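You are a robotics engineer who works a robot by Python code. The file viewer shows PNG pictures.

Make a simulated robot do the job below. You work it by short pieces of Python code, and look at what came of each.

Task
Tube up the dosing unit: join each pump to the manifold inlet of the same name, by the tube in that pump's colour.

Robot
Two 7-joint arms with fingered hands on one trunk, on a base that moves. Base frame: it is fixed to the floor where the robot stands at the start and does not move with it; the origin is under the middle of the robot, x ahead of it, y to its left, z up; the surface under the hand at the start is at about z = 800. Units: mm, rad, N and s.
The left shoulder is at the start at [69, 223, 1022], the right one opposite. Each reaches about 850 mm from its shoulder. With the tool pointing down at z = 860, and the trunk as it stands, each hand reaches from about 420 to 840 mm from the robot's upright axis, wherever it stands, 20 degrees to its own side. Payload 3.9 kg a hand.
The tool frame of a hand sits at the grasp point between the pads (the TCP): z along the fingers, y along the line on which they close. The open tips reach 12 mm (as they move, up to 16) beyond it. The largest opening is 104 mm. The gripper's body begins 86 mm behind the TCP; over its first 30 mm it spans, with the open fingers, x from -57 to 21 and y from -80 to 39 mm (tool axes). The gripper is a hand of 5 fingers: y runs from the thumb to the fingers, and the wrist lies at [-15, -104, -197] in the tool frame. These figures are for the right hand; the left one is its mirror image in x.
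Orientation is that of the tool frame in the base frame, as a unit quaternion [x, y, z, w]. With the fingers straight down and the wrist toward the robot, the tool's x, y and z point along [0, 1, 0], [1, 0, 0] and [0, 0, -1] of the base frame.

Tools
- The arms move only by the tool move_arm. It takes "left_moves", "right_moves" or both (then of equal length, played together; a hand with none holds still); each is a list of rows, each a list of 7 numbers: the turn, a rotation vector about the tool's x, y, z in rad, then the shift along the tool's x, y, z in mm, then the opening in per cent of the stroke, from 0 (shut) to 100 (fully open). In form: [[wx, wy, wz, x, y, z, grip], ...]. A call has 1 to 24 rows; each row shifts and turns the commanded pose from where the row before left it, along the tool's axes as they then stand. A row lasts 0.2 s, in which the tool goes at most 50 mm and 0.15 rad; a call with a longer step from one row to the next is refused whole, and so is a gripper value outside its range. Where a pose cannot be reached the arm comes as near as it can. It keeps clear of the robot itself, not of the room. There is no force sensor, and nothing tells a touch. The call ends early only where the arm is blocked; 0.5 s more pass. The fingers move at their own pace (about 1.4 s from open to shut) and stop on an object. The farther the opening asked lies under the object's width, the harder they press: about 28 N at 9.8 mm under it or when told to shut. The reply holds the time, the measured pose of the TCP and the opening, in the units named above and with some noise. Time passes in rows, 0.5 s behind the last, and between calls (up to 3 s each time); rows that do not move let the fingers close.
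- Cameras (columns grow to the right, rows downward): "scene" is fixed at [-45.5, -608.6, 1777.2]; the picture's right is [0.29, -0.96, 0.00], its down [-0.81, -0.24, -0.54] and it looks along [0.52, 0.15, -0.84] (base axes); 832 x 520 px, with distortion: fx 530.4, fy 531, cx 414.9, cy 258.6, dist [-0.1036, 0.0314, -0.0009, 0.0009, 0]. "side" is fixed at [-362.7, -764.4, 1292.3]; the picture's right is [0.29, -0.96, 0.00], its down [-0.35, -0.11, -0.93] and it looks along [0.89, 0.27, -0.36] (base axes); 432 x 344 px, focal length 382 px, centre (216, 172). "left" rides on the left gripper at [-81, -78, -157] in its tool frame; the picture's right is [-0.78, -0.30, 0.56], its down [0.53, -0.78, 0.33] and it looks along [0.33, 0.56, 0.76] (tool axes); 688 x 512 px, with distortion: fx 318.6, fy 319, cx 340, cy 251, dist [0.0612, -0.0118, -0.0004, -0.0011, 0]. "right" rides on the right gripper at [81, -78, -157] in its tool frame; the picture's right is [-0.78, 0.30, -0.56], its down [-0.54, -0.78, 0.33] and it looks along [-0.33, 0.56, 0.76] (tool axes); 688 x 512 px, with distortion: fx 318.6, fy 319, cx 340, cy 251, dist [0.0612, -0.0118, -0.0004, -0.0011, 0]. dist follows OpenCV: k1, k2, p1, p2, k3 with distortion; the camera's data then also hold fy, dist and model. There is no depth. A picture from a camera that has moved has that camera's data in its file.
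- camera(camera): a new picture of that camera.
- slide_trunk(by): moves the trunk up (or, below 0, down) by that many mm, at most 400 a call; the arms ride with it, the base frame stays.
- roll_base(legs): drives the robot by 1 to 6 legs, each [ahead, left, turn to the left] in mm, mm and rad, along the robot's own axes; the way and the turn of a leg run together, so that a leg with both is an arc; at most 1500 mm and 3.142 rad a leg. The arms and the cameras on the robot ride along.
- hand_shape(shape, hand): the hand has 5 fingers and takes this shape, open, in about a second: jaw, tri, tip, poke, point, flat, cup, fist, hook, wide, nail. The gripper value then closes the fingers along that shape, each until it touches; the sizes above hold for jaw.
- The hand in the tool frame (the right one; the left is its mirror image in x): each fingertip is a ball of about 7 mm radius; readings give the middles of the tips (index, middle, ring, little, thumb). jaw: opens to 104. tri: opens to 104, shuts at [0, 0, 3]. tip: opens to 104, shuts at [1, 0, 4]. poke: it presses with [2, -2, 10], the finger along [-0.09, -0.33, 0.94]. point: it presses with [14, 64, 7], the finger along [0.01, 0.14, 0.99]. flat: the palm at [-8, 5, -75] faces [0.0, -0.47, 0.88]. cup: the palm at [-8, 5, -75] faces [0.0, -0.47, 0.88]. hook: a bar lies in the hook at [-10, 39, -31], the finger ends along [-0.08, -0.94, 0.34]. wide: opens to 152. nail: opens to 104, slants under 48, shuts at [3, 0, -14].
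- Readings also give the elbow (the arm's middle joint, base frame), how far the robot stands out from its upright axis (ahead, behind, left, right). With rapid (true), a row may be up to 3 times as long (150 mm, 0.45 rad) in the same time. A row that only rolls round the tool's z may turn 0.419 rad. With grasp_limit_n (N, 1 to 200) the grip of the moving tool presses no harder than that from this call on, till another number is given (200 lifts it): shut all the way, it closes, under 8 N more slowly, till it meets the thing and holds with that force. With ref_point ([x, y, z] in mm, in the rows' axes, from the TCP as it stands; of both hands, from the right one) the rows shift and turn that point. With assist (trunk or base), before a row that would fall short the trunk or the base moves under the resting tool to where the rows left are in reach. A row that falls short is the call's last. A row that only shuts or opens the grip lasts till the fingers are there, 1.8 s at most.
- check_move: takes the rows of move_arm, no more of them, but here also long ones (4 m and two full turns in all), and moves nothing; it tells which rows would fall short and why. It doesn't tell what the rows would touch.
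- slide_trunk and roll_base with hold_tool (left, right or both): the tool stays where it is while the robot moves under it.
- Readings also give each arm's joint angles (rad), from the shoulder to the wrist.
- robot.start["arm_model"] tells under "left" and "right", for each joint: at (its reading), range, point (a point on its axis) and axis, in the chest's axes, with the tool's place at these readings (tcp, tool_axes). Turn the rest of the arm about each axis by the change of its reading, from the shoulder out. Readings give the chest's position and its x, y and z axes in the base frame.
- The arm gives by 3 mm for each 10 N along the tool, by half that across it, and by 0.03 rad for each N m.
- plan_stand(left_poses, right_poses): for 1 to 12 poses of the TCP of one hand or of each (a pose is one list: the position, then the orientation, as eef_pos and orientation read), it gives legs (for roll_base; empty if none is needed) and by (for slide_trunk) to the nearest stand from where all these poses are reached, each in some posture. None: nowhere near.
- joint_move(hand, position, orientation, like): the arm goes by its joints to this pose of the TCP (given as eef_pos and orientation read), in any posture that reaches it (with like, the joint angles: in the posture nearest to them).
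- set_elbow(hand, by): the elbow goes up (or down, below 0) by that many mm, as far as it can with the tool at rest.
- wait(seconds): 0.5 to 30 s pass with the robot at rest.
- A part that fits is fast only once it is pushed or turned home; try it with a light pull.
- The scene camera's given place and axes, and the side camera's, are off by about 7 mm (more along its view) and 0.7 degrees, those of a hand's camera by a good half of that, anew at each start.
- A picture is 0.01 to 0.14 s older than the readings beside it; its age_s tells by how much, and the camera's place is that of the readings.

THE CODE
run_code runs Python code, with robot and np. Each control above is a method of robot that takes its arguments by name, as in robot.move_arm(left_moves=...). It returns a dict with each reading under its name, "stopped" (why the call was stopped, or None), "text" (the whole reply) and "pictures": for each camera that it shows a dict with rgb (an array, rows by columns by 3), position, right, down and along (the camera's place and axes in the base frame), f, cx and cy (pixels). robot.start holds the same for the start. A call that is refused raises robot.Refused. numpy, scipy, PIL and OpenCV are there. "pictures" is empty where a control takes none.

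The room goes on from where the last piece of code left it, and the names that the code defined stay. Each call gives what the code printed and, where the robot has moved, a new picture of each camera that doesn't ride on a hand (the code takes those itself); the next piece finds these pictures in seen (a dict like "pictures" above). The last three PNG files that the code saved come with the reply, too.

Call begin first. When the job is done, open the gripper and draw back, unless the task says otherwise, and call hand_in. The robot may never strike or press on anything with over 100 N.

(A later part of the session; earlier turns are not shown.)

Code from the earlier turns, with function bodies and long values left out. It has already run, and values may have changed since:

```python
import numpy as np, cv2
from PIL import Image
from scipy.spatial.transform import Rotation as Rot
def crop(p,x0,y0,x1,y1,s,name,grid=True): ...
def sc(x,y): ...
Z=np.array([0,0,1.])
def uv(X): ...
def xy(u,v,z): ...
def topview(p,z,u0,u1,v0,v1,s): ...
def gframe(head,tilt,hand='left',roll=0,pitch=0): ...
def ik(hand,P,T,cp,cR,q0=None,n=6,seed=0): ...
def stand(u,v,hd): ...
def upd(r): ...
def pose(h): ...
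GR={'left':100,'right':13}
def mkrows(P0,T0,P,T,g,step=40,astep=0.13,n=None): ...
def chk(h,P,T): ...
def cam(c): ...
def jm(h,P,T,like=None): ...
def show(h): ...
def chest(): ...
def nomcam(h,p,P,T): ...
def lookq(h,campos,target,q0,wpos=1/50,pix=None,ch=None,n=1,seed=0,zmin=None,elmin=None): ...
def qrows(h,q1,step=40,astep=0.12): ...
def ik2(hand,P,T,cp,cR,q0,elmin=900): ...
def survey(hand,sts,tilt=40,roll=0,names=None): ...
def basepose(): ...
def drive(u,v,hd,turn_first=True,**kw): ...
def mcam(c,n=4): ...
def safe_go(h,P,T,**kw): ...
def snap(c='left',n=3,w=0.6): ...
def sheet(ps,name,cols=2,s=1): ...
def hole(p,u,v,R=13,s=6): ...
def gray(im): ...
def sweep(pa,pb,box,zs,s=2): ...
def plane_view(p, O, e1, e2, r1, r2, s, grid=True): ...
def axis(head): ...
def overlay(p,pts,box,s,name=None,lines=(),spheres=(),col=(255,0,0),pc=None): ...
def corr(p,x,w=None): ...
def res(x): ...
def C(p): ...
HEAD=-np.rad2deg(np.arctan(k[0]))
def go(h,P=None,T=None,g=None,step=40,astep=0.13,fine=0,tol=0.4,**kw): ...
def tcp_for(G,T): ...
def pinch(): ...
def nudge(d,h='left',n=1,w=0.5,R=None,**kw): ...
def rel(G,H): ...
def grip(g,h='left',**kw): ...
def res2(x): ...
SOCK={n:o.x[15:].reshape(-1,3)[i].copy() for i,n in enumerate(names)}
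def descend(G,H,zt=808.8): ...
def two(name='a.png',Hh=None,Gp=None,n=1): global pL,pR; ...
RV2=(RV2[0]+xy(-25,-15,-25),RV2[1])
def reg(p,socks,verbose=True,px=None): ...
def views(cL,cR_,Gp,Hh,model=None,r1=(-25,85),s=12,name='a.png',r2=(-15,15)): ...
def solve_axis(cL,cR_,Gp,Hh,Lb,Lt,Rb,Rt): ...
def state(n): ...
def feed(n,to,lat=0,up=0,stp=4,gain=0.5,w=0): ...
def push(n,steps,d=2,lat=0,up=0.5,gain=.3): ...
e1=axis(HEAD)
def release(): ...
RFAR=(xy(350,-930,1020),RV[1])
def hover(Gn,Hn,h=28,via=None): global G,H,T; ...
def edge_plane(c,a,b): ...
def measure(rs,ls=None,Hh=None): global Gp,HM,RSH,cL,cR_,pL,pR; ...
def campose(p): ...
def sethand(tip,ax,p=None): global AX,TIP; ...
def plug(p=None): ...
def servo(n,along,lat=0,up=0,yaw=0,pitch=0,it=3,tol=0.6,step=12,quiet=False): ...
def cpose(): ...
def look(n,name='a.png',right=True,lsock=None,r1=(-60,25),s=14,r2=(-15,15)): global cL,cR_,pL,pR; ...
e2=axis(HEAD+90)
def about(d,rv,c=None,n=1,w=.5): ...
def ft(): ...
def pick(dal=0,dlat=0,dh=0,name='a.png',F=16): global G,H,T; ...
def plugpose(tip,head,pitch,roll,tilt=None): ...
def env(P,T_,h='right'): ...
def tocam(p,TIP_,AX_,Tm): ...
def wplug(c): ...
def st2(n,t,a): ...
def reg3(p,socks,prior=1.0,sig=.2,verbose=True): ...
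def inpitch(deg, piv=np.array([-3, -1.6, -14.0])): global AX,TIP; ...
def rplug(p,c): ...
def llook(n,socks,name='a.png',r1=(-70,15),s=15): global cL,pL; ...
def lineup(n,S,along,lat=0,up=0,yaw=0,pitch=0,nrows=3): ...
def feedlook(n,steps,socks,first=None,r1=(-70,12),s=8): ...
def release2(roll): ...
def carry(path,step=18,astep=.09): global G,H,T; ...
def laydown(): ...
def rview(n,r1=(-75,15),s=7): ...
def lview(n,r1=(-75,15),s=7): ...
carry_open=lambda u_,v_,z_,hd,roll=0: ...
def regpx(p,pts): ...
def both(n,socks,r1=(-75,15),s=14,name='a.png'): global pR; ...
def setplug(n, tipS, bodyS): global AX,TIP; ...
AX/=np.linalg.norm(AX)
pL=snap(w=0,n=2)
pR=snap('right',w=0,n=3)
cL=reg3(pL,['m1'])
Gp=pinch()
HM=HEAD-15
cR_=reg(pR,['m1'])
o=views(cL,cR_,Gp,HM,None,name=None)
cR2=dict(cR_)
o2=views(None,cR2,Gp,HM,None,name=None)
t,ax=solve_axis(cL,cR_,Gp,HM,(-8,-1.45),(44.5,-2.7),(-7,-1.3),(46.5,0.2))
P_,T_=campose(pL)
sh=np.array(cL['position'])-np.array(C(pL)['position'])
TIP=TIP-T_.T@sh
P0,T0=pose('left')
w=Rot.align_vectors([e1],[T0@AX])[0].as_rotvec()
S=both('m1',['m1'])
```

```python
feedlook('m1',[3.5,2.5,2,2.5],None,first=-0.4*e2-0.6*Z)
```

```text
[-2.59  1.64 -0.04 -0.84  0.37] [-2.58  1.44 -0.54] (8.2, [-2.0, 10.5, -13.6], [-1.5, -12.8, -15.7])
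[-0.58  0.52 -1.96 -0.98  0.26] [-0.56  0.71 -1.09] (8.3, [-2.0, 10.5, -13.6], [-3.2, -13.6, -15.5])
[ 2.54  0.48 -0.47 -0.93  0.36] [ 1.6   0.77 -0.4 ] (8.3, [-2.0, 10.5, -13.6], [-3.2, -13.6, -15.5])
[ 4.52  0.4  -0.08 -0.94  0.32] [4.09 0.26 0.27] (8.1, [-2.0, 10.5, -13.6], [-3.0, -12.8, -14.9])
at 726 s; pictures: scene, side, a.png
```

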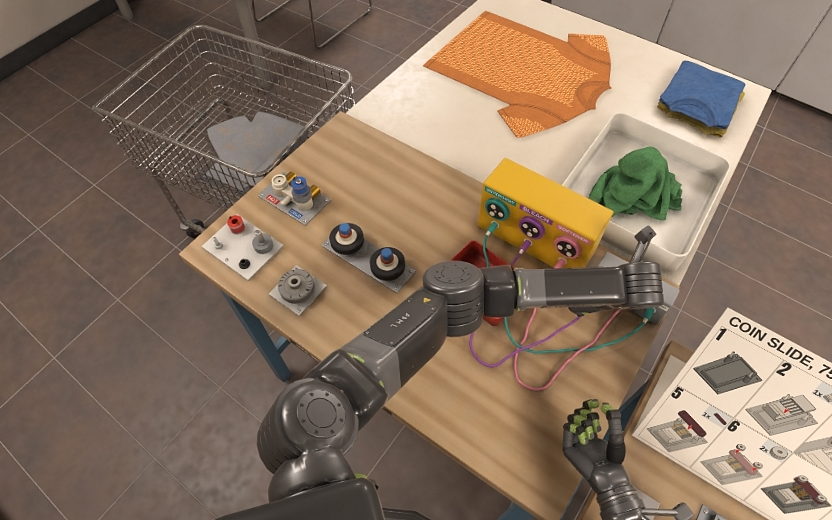

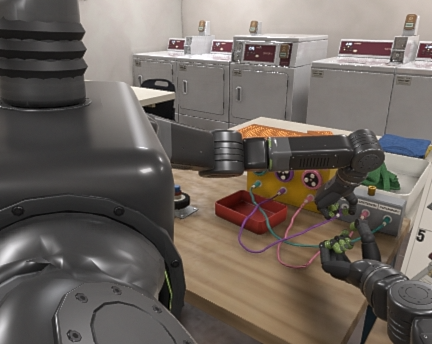

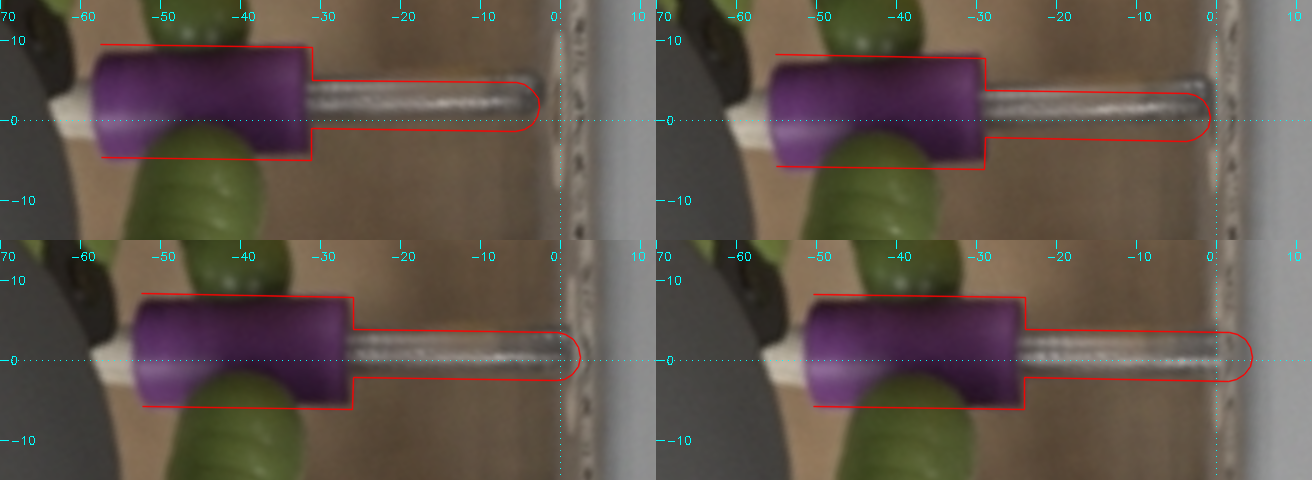

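```python
feedlook('m1',[2.5,3,3,3],None)
pL=snap(w=0,n=1);pR=snap('right',w=0,n=2);Image.fromarray(pL['rgb']).save('c.png');crop(pR,140,90,320,230,6,'b.png')
```

```text
[ 7.7   0.15  0.71 -0.98  0.37] [ 6.8  -0.48  0.08] (8.1, [-2.0, 10.5, -13.6], [-3.0, -12.8, -14.9])
[ 9.37  0.24  0.16 -0.92  0.43] [ 9.66 -0.18  0.09] (7.7, [-3.8, 10.3, -13.7], [-3.0, -13.0, -15.2])
[11.74  0.27  0.35 -1.06  0.32] [11.3   0.47 -0.21] (7.6, [-3.0, 10.0, -14.0], [-2.4, -12.5, -15.1])
[16.46  0.93  0.26 -0.92  0.35] [15.91  0.64 -0.14] (7.3, [-3.5, 10.2, -14.8], [-2.4, -12.5, -15.1])
at 730 s; pictures: scene, side, a.png, c.png, b.png
```

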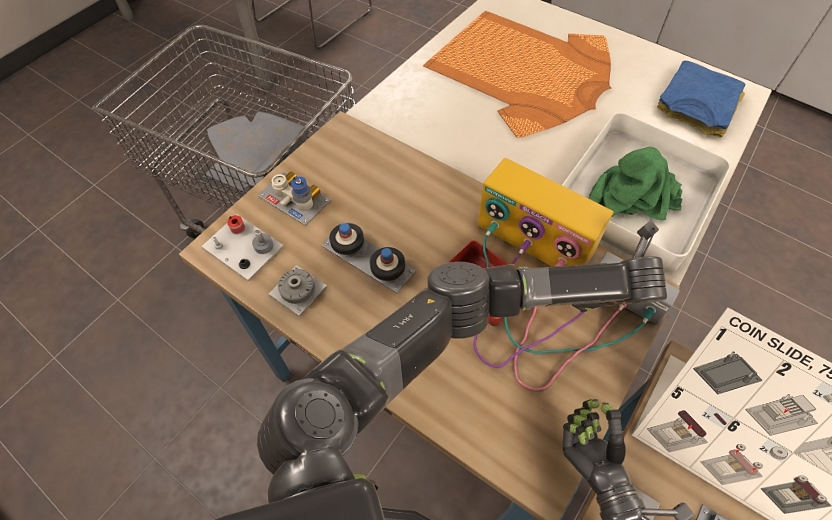

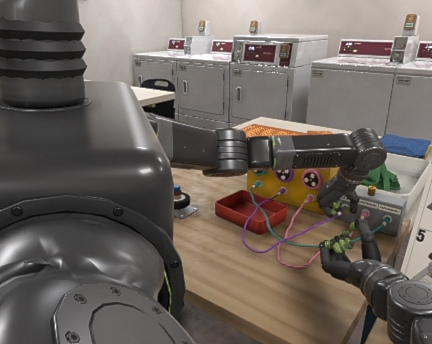

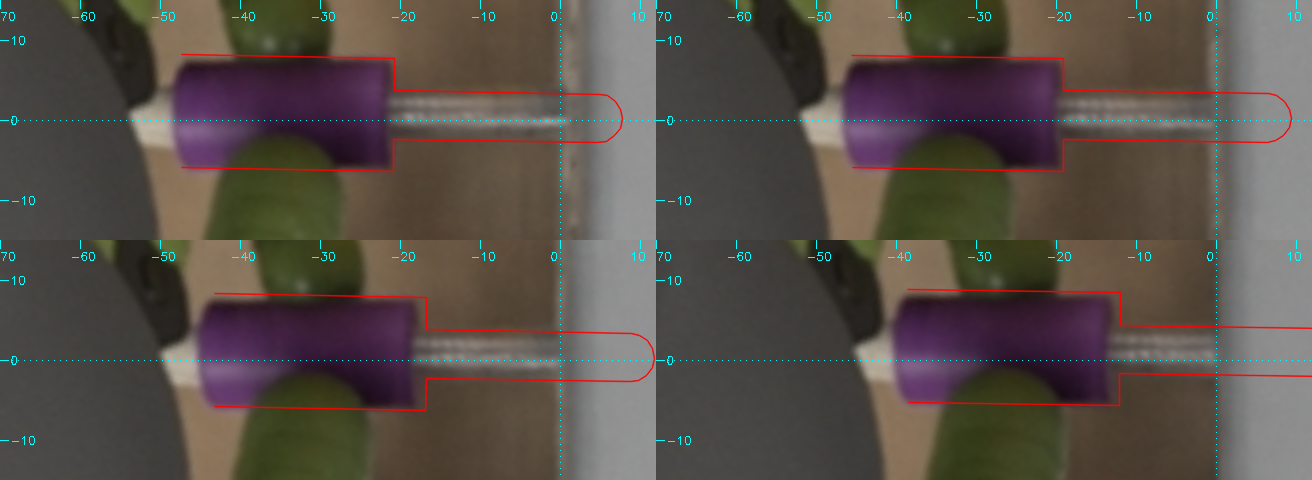

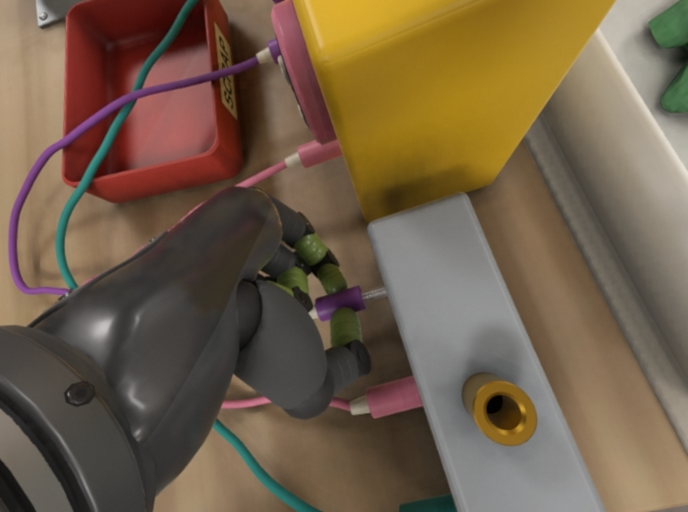

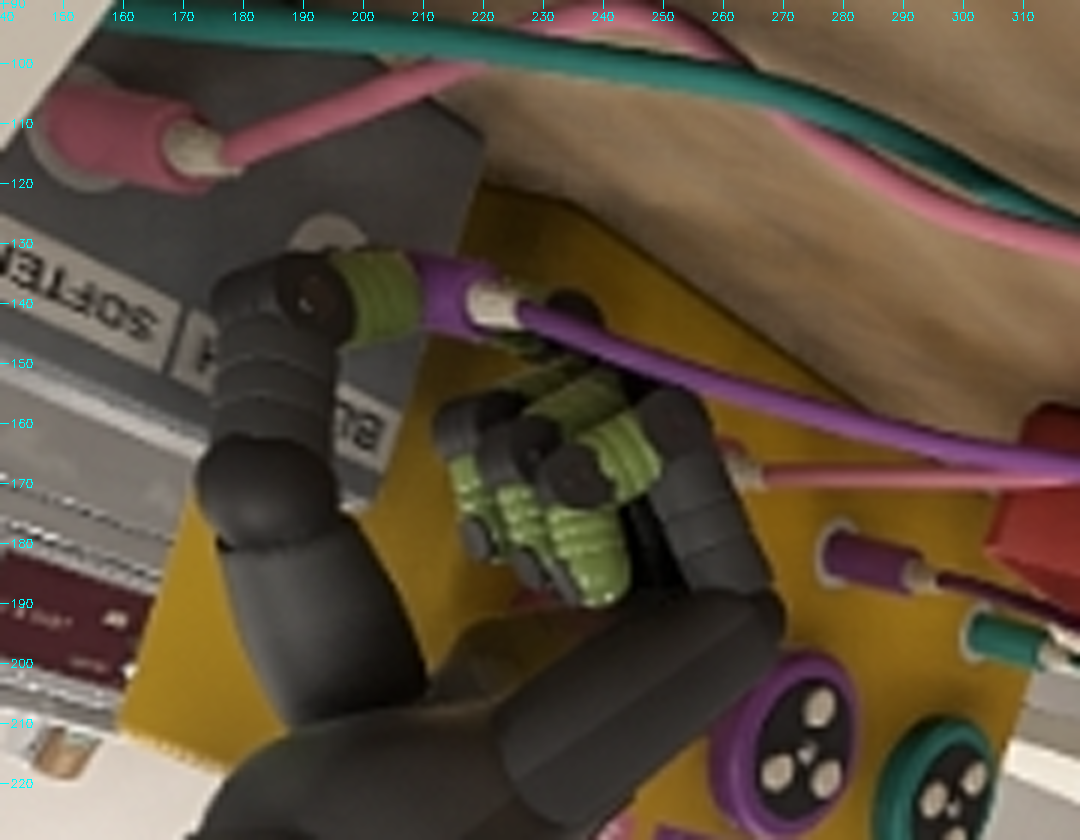

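```python
feedlook('m1',[3,3,3,3,3,2.5],None)
```

```text
[17.06  0.55  0.33 -1.02  0.27] [16.87  0.55  0.06] (7.3, [-3.5, 10.2, -14.8], [-2.4, -12.5, -15.1])
[18.79 -0.98 -0.47 -0.94  0.29] [19.15 -0.47 -0.53] (7.3, [-3.5, 10.2, -14.8], [-3.1, -13.0, -16.2])
[22.76  0.25  0.76 -0.52  0.15] [22.38 -0.35  0.09] (7.4, [-2.7, 10.4, -13.7], [-1.0, -12.4, -15.9])
[25.6   0.47 -1.16 -0.57  0.14] [25.26 -0.05 -0.38] (7.3, [-2.8, 10.5, -13.6], [-2.3, -13.3, -15.8])
[28.    0.73 -0.6  -0.66  0.13] [27.86  0.77 -0.46] (7.5, [-4.3, 10.2, -13.9], [-2.6, -13.1, -15.0])
[30.14  0.5   0.03 -0.71  0.14] [30.33  0.12 -0.13] (7.5, [-4.3, 10.2, -13.9], [-2.6, -13.1, -15.0])
at 737 s; pictures: scene, side, a.png
```

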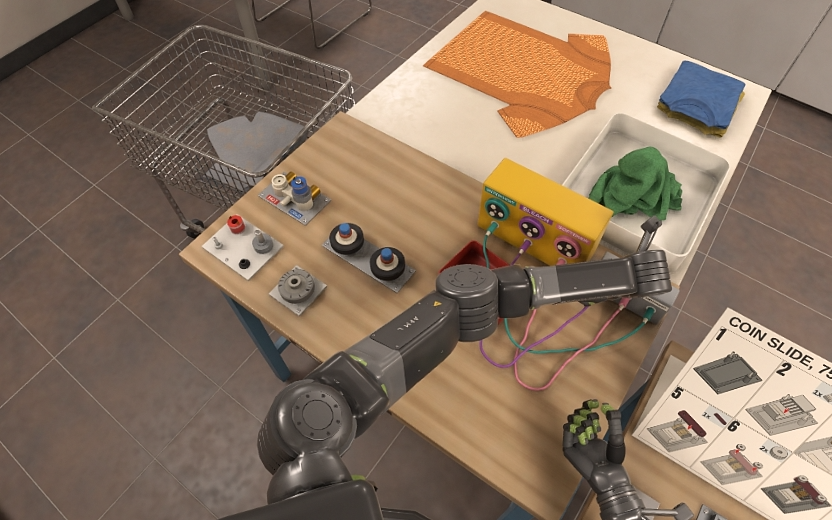

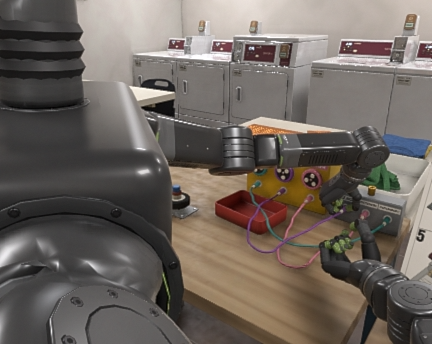

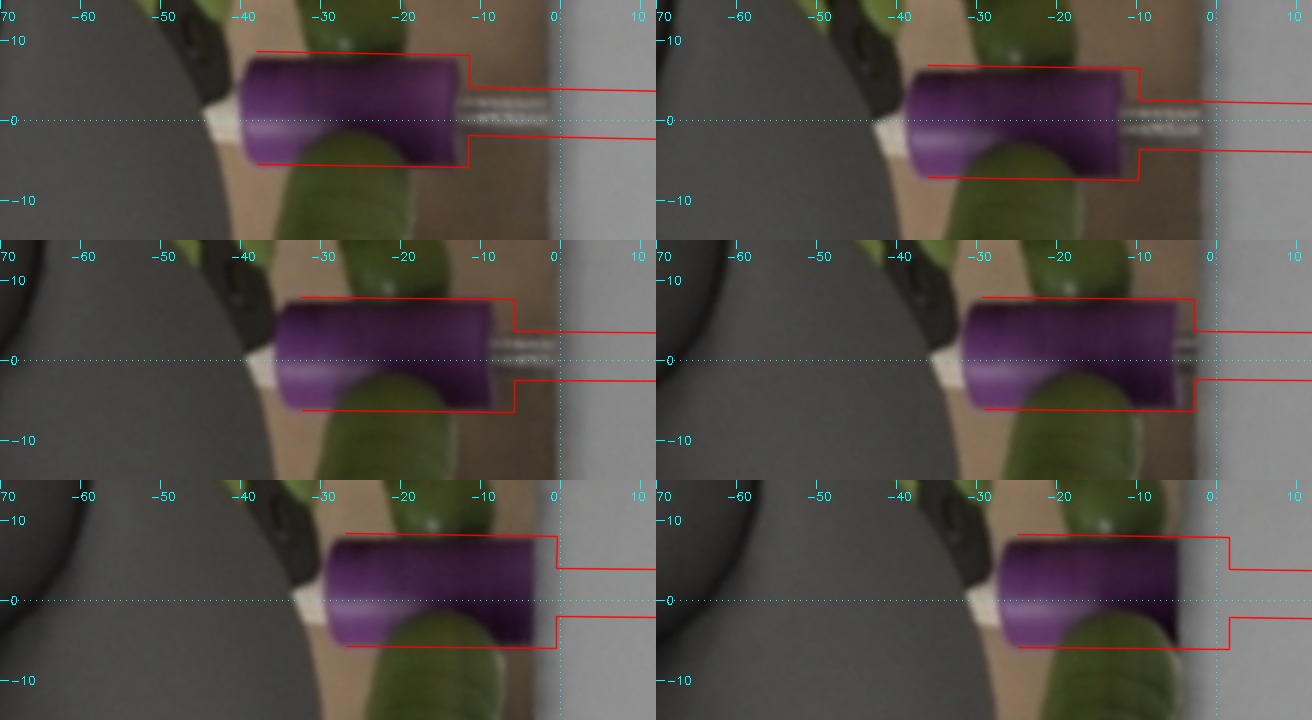

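```python
feedlook('m1',[2.5,2.5,-6.5,-2.5,5,3],None)
```

```text
[30.62  0.36 -0.06 -0.66  0.18] [30.87 -0.03 -0.27] (7.5, [-3.1, 9.6, -13.9], [-1.4, -13.5, -15.5])
[32.47 -0.17  0.43 -0.65  0.13] [31.66 -0.5  -0.19] (7.9, [-3.1, 9.6, -13.9], [-1.4, -13.5, -15.5])
[30.7  -0.53  0.2  -0.73  0.12] [30.27 -0.46 -0.41] (7.5, [-4.2, 10.1, -13.9], [-4.3, -12.7, -13.8])
[29.98 -0.19 -0.69 -0.82  0.24] [29.51 -0.14 -0.11] (7.1, [-3.6, 9.0, -14.3], [-5.0, -12.9, -14.4])
[32.2   0.78  0.23 -0.76  0.1 ] [31.51 -0.29 -0.35] (7.4, [-5.0, 9.5, -13.5], [-4.2, -12.7, -15.0])
[31.59  0.1   0.51 -0.67 -0.06] [31.53  0.15 -0.42] (7.3, [-5.0, 9.5, -13.5], [-3.8, -12.4, -15.5])
at 743 s; pictures: scene, side, a.png
```

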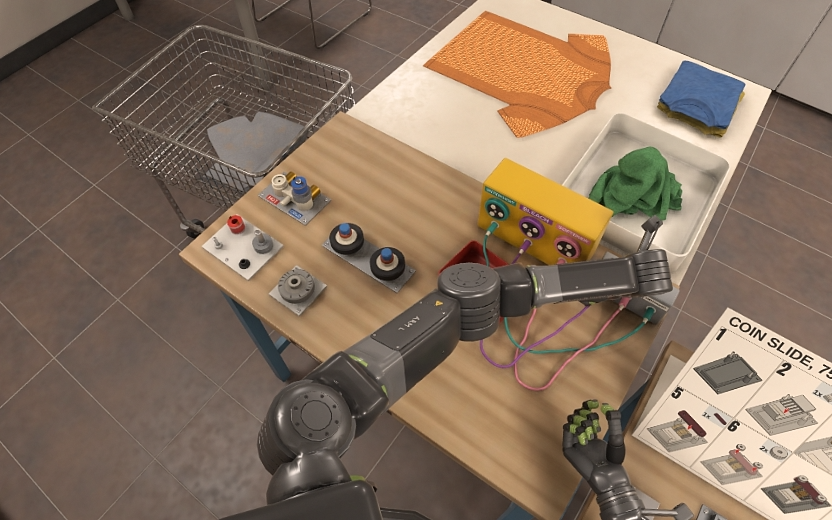

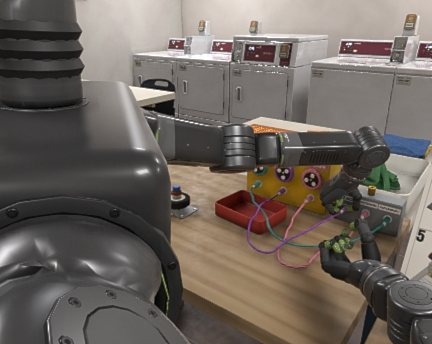

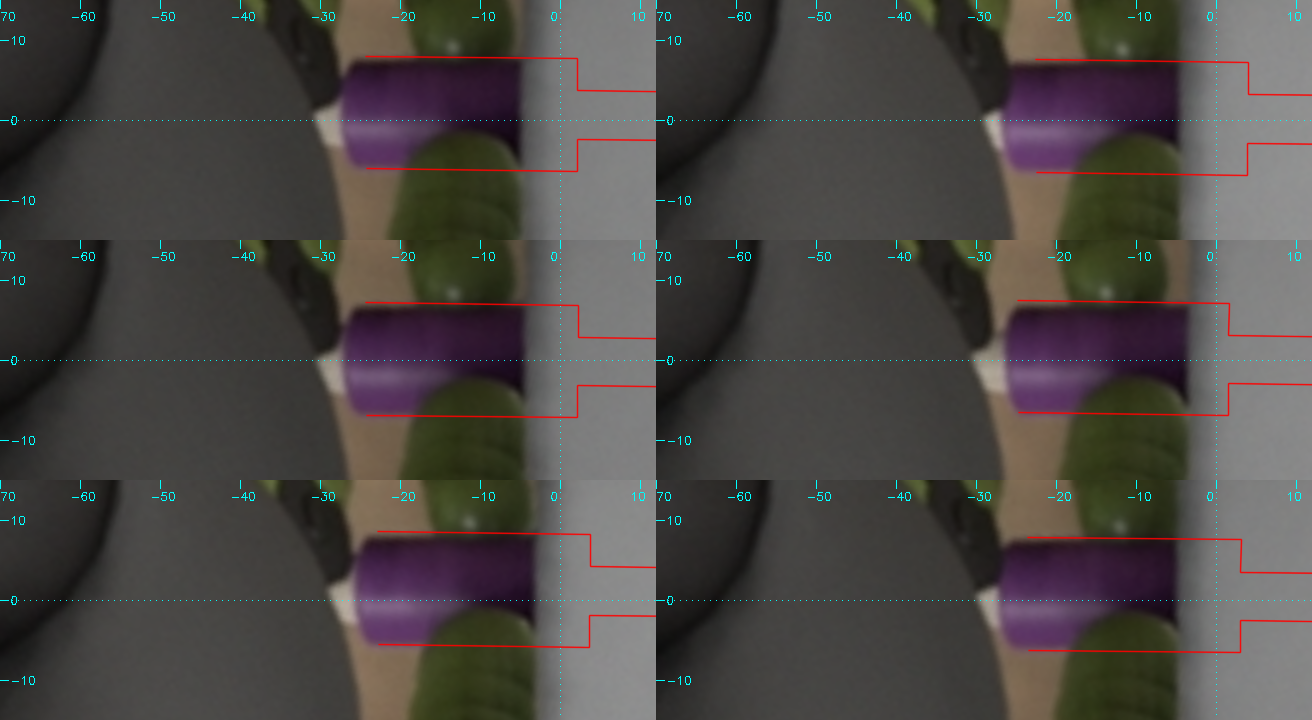

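```python
nudge(-5.5*e1)
upv=Z*np.cos(np.deg2rad(-18))-e2*np.sin(np.deg2rad(-18))
grip(22);nudge(-8*e1+12*upv,n=2,w=0);nudge(-35*e1+40*upv,n=3,w=0)
safe_go('right',xy(430,-730,965),RV2[1],step=30);safe_go('right',RFAR[0],RFAR[1]);show('right')
carry_open(715,-590,915,-12,-28)
pL=snap(n=3);cL=C(pL);Image.fromarray(pL['rgb']).save('b.png')
ims=[views(cL,None,SOCK[n],HEAD,(SOCK[n]+28.5*e1,e1),r1=(-50,12),s=10,name=None)[0] for n in ('m1','m2','m3','sof')]
sheet(ims,'a.png')
```

```text
grip 22 22.4 [-2.4, 19.0, -13.7] [-2.2, -18.3, -15.5]
right uvz [ 349.09 -929.64 1021.2 ] q [1.04, 0.77, -0.972, 1.347, 2.454, -1.346, 1.091] elbow [  -37.54 -1047.61  1026.  ] w 12.5
at 754 s; pictures: scene, side, b.png, a.png
```

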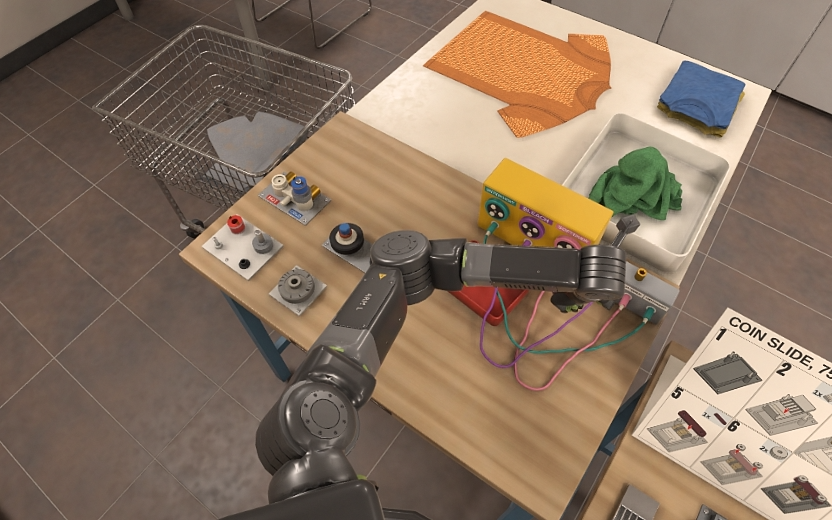

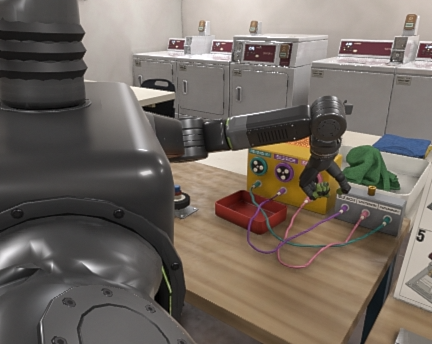

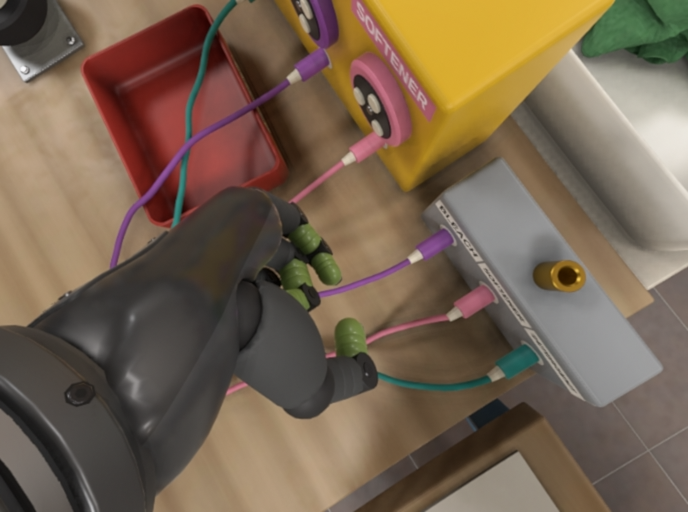

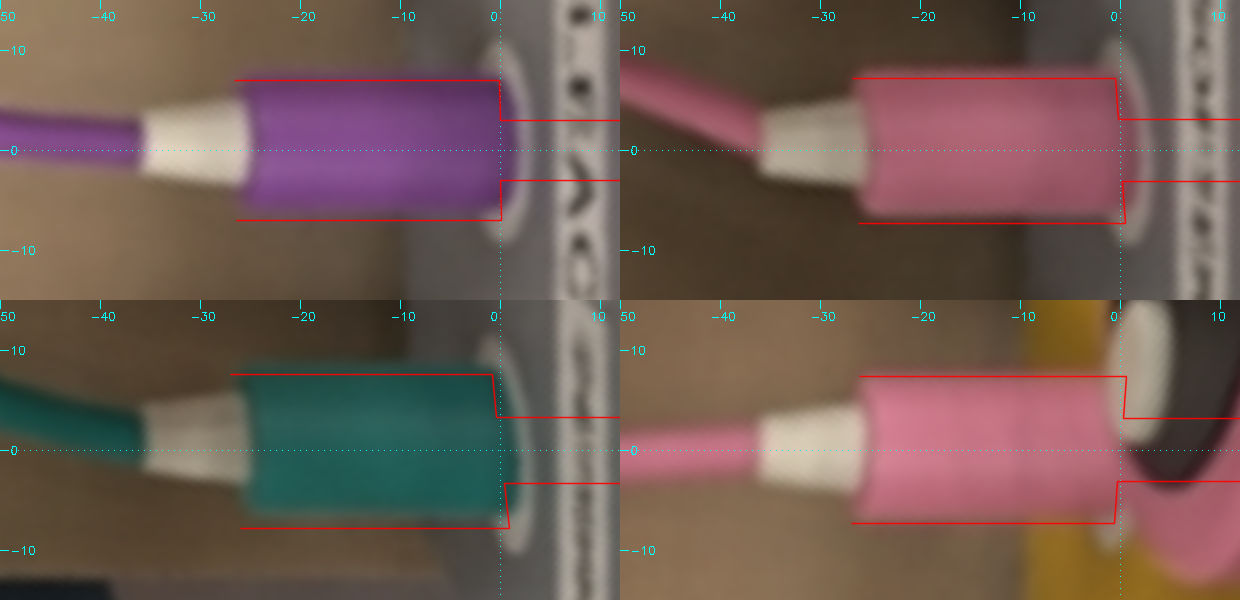

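```python
carry_open(640,-420,930,-60,-15)
pL=snap(n=3);cL=C(pL);Image.fromarray(pL['rgb']).save('b.png')
ims=[views(cL,None,SOCK[n],HEAD,(SOCK[n]+28.5*e1,e1),r1=(-50,12),s=10,name=None)[0] for n in ('det','ble','sof','m1')]
sheet(ims,'a.png');show('left')
```

```text
left uvz [ 640.29 -422.49  919.2 ] q [0.714, 1.759, -0.885, 2.121, 1.108, -1.056, 1.955] elbow [ 395.05 -131.32 1195.6 ] w 22.3
at 757 s; pictures: scene, side, b.png, a.png
```

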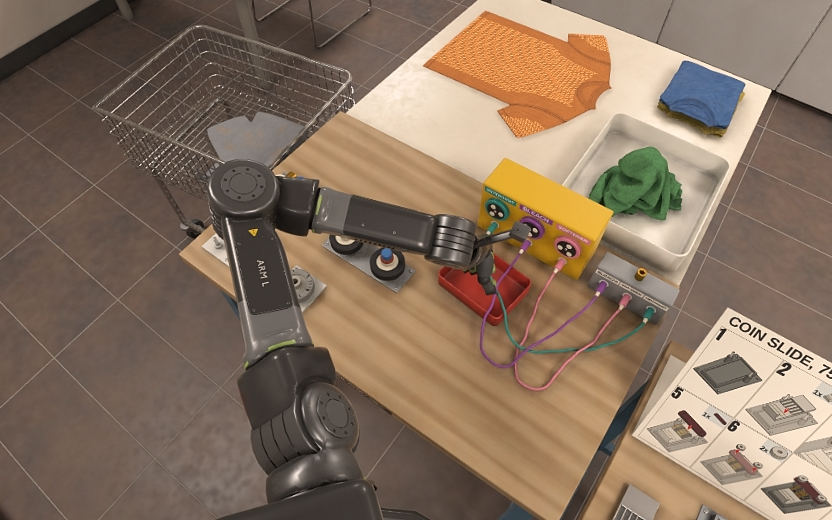

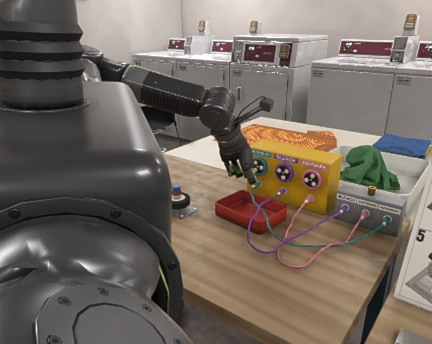

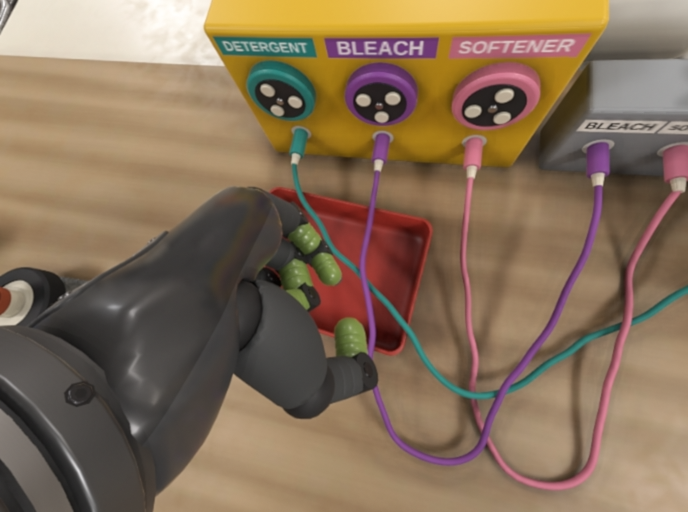

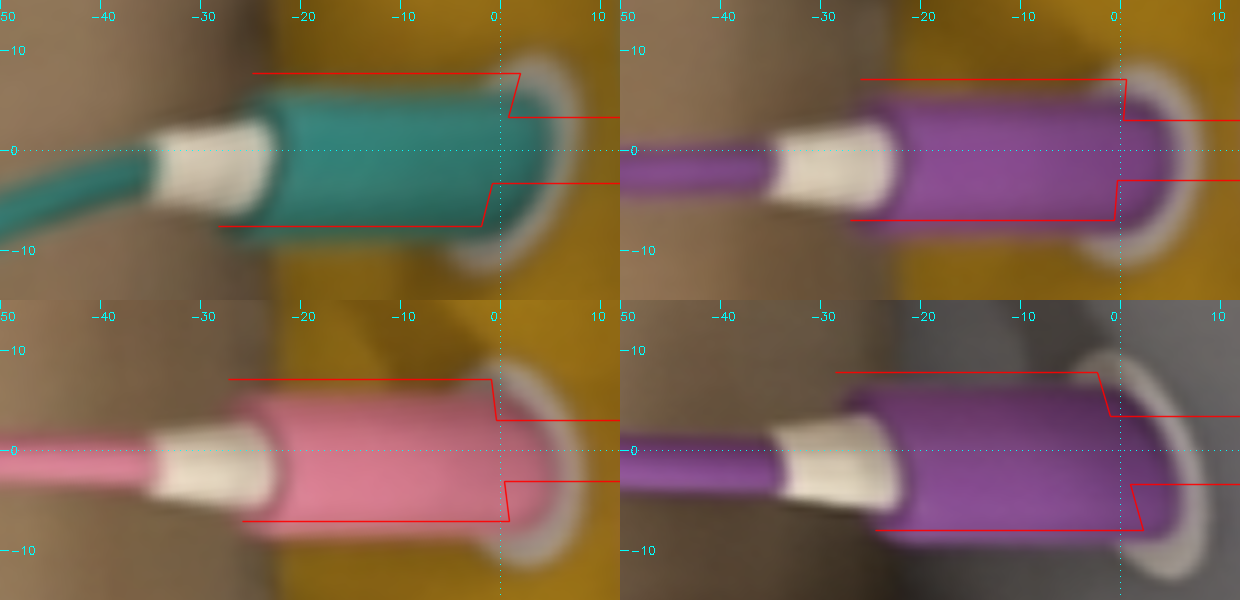

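```python
carry_open(640,-400,1010,-70,-15)
for u_,v_,z_,hd in [(480,-150,1050,-80),(520,-150,1050,-80),(560,-150,1050,-80),(600,-200,1050,-80)]:
    if carry_open(u_,v_,z_,hd,-15): break
GR['left']=100;GR['right']=100
upd(robot.move_arm(left_moves=[[0,0,0,0,0,0,100]],right_moves=[[0,0,0,0,0,0,100]]))
upd(robot.wait(seconds=3));show('left');show('right')
ps=cam('scene');p0=robot.start['pictures']['scene']
sheet([p0['rgb'],ps['rgb']],'a.png',cols=2)
sheet([topview(p0,841,560,860,-760,-260,1.4),topview(ps,841,560,860,-760,-260,1.4)],'b.png')
```

```text
left uvz [ 478.99 -153.98 1036.6 ] q [1.674, 2.559, -1.288, 1.969, 1.834, -1.403, 0.438] elbow [ 121.16  -78.47 1144.9 ] w 99.9
right uvz [ 349.4  -929.64 1021.3 ] q [1.044, 0.763, -0.974, 1.333, 2.452, -1.351, 1.087] elbow [  -34.88 -1044.83  1028.2 ] w 90.9
at 770 s; pictures: scene, side, a.png, b.png
```

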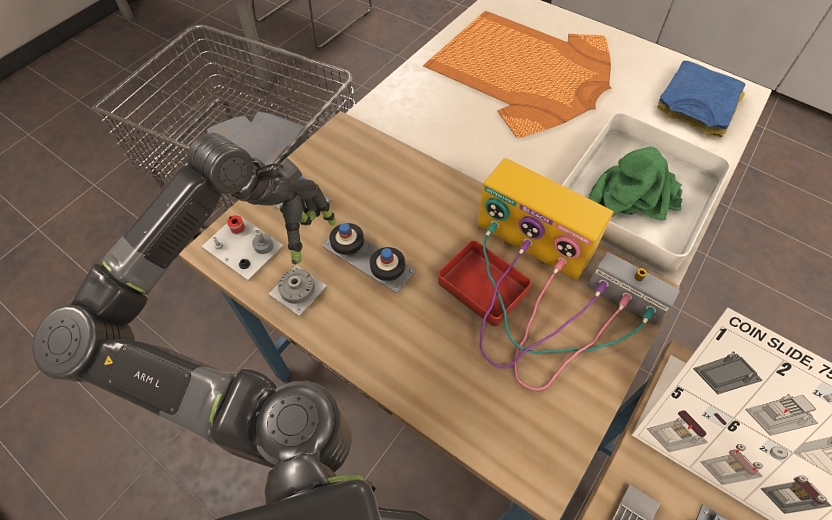

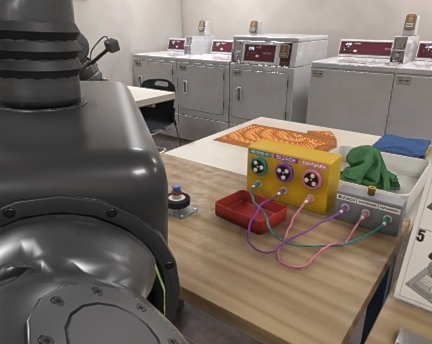

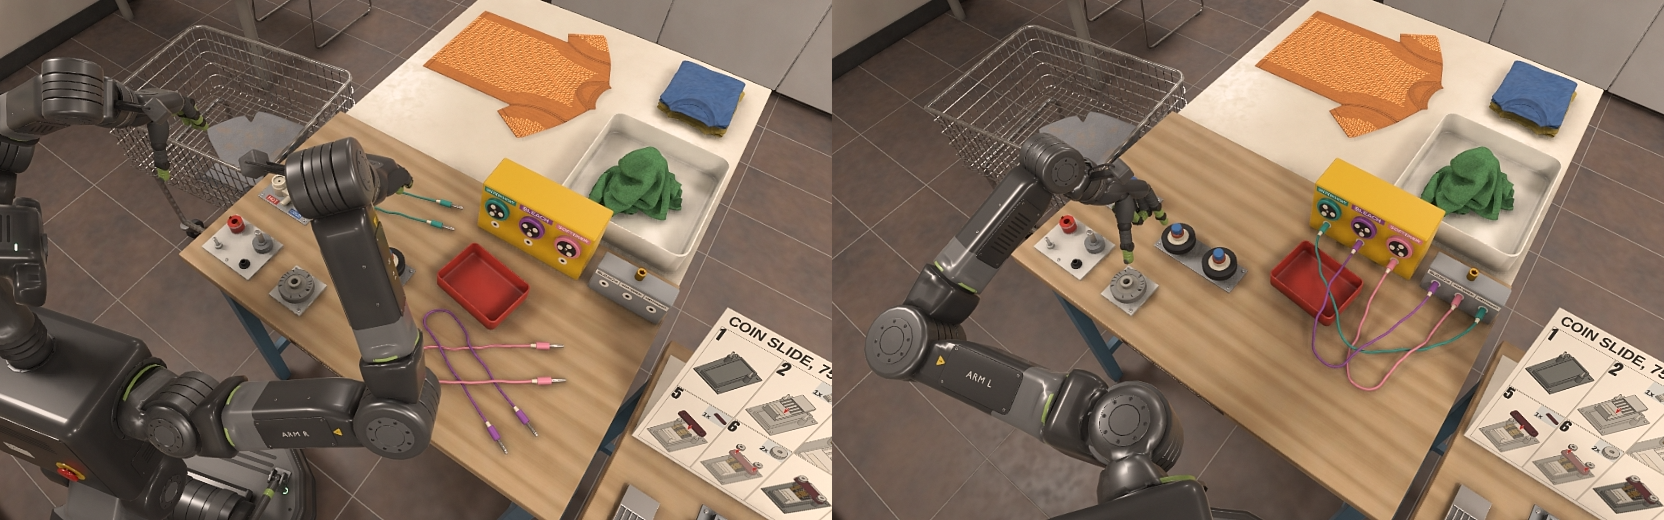

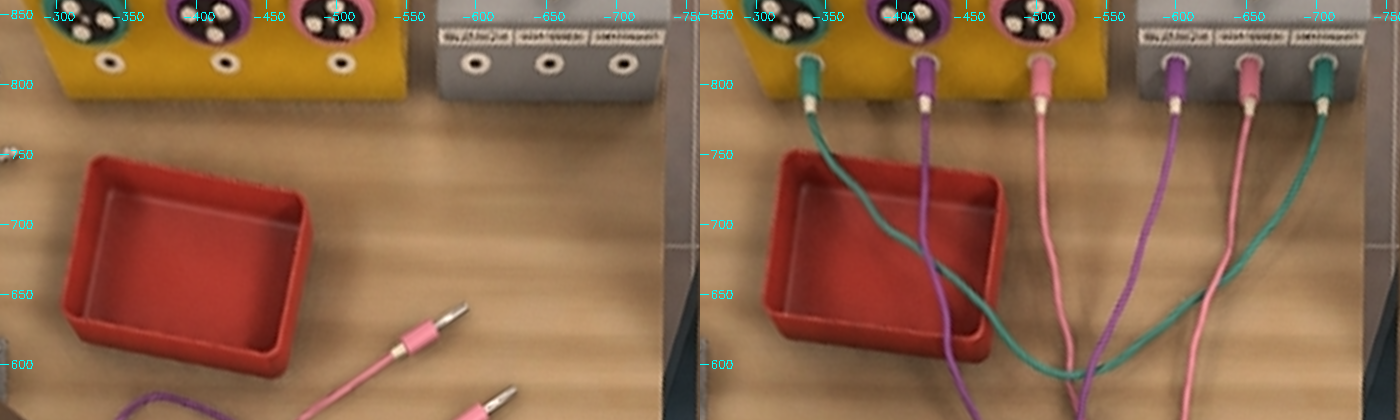

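Request:
hand_in()

```text
Handed in.
```

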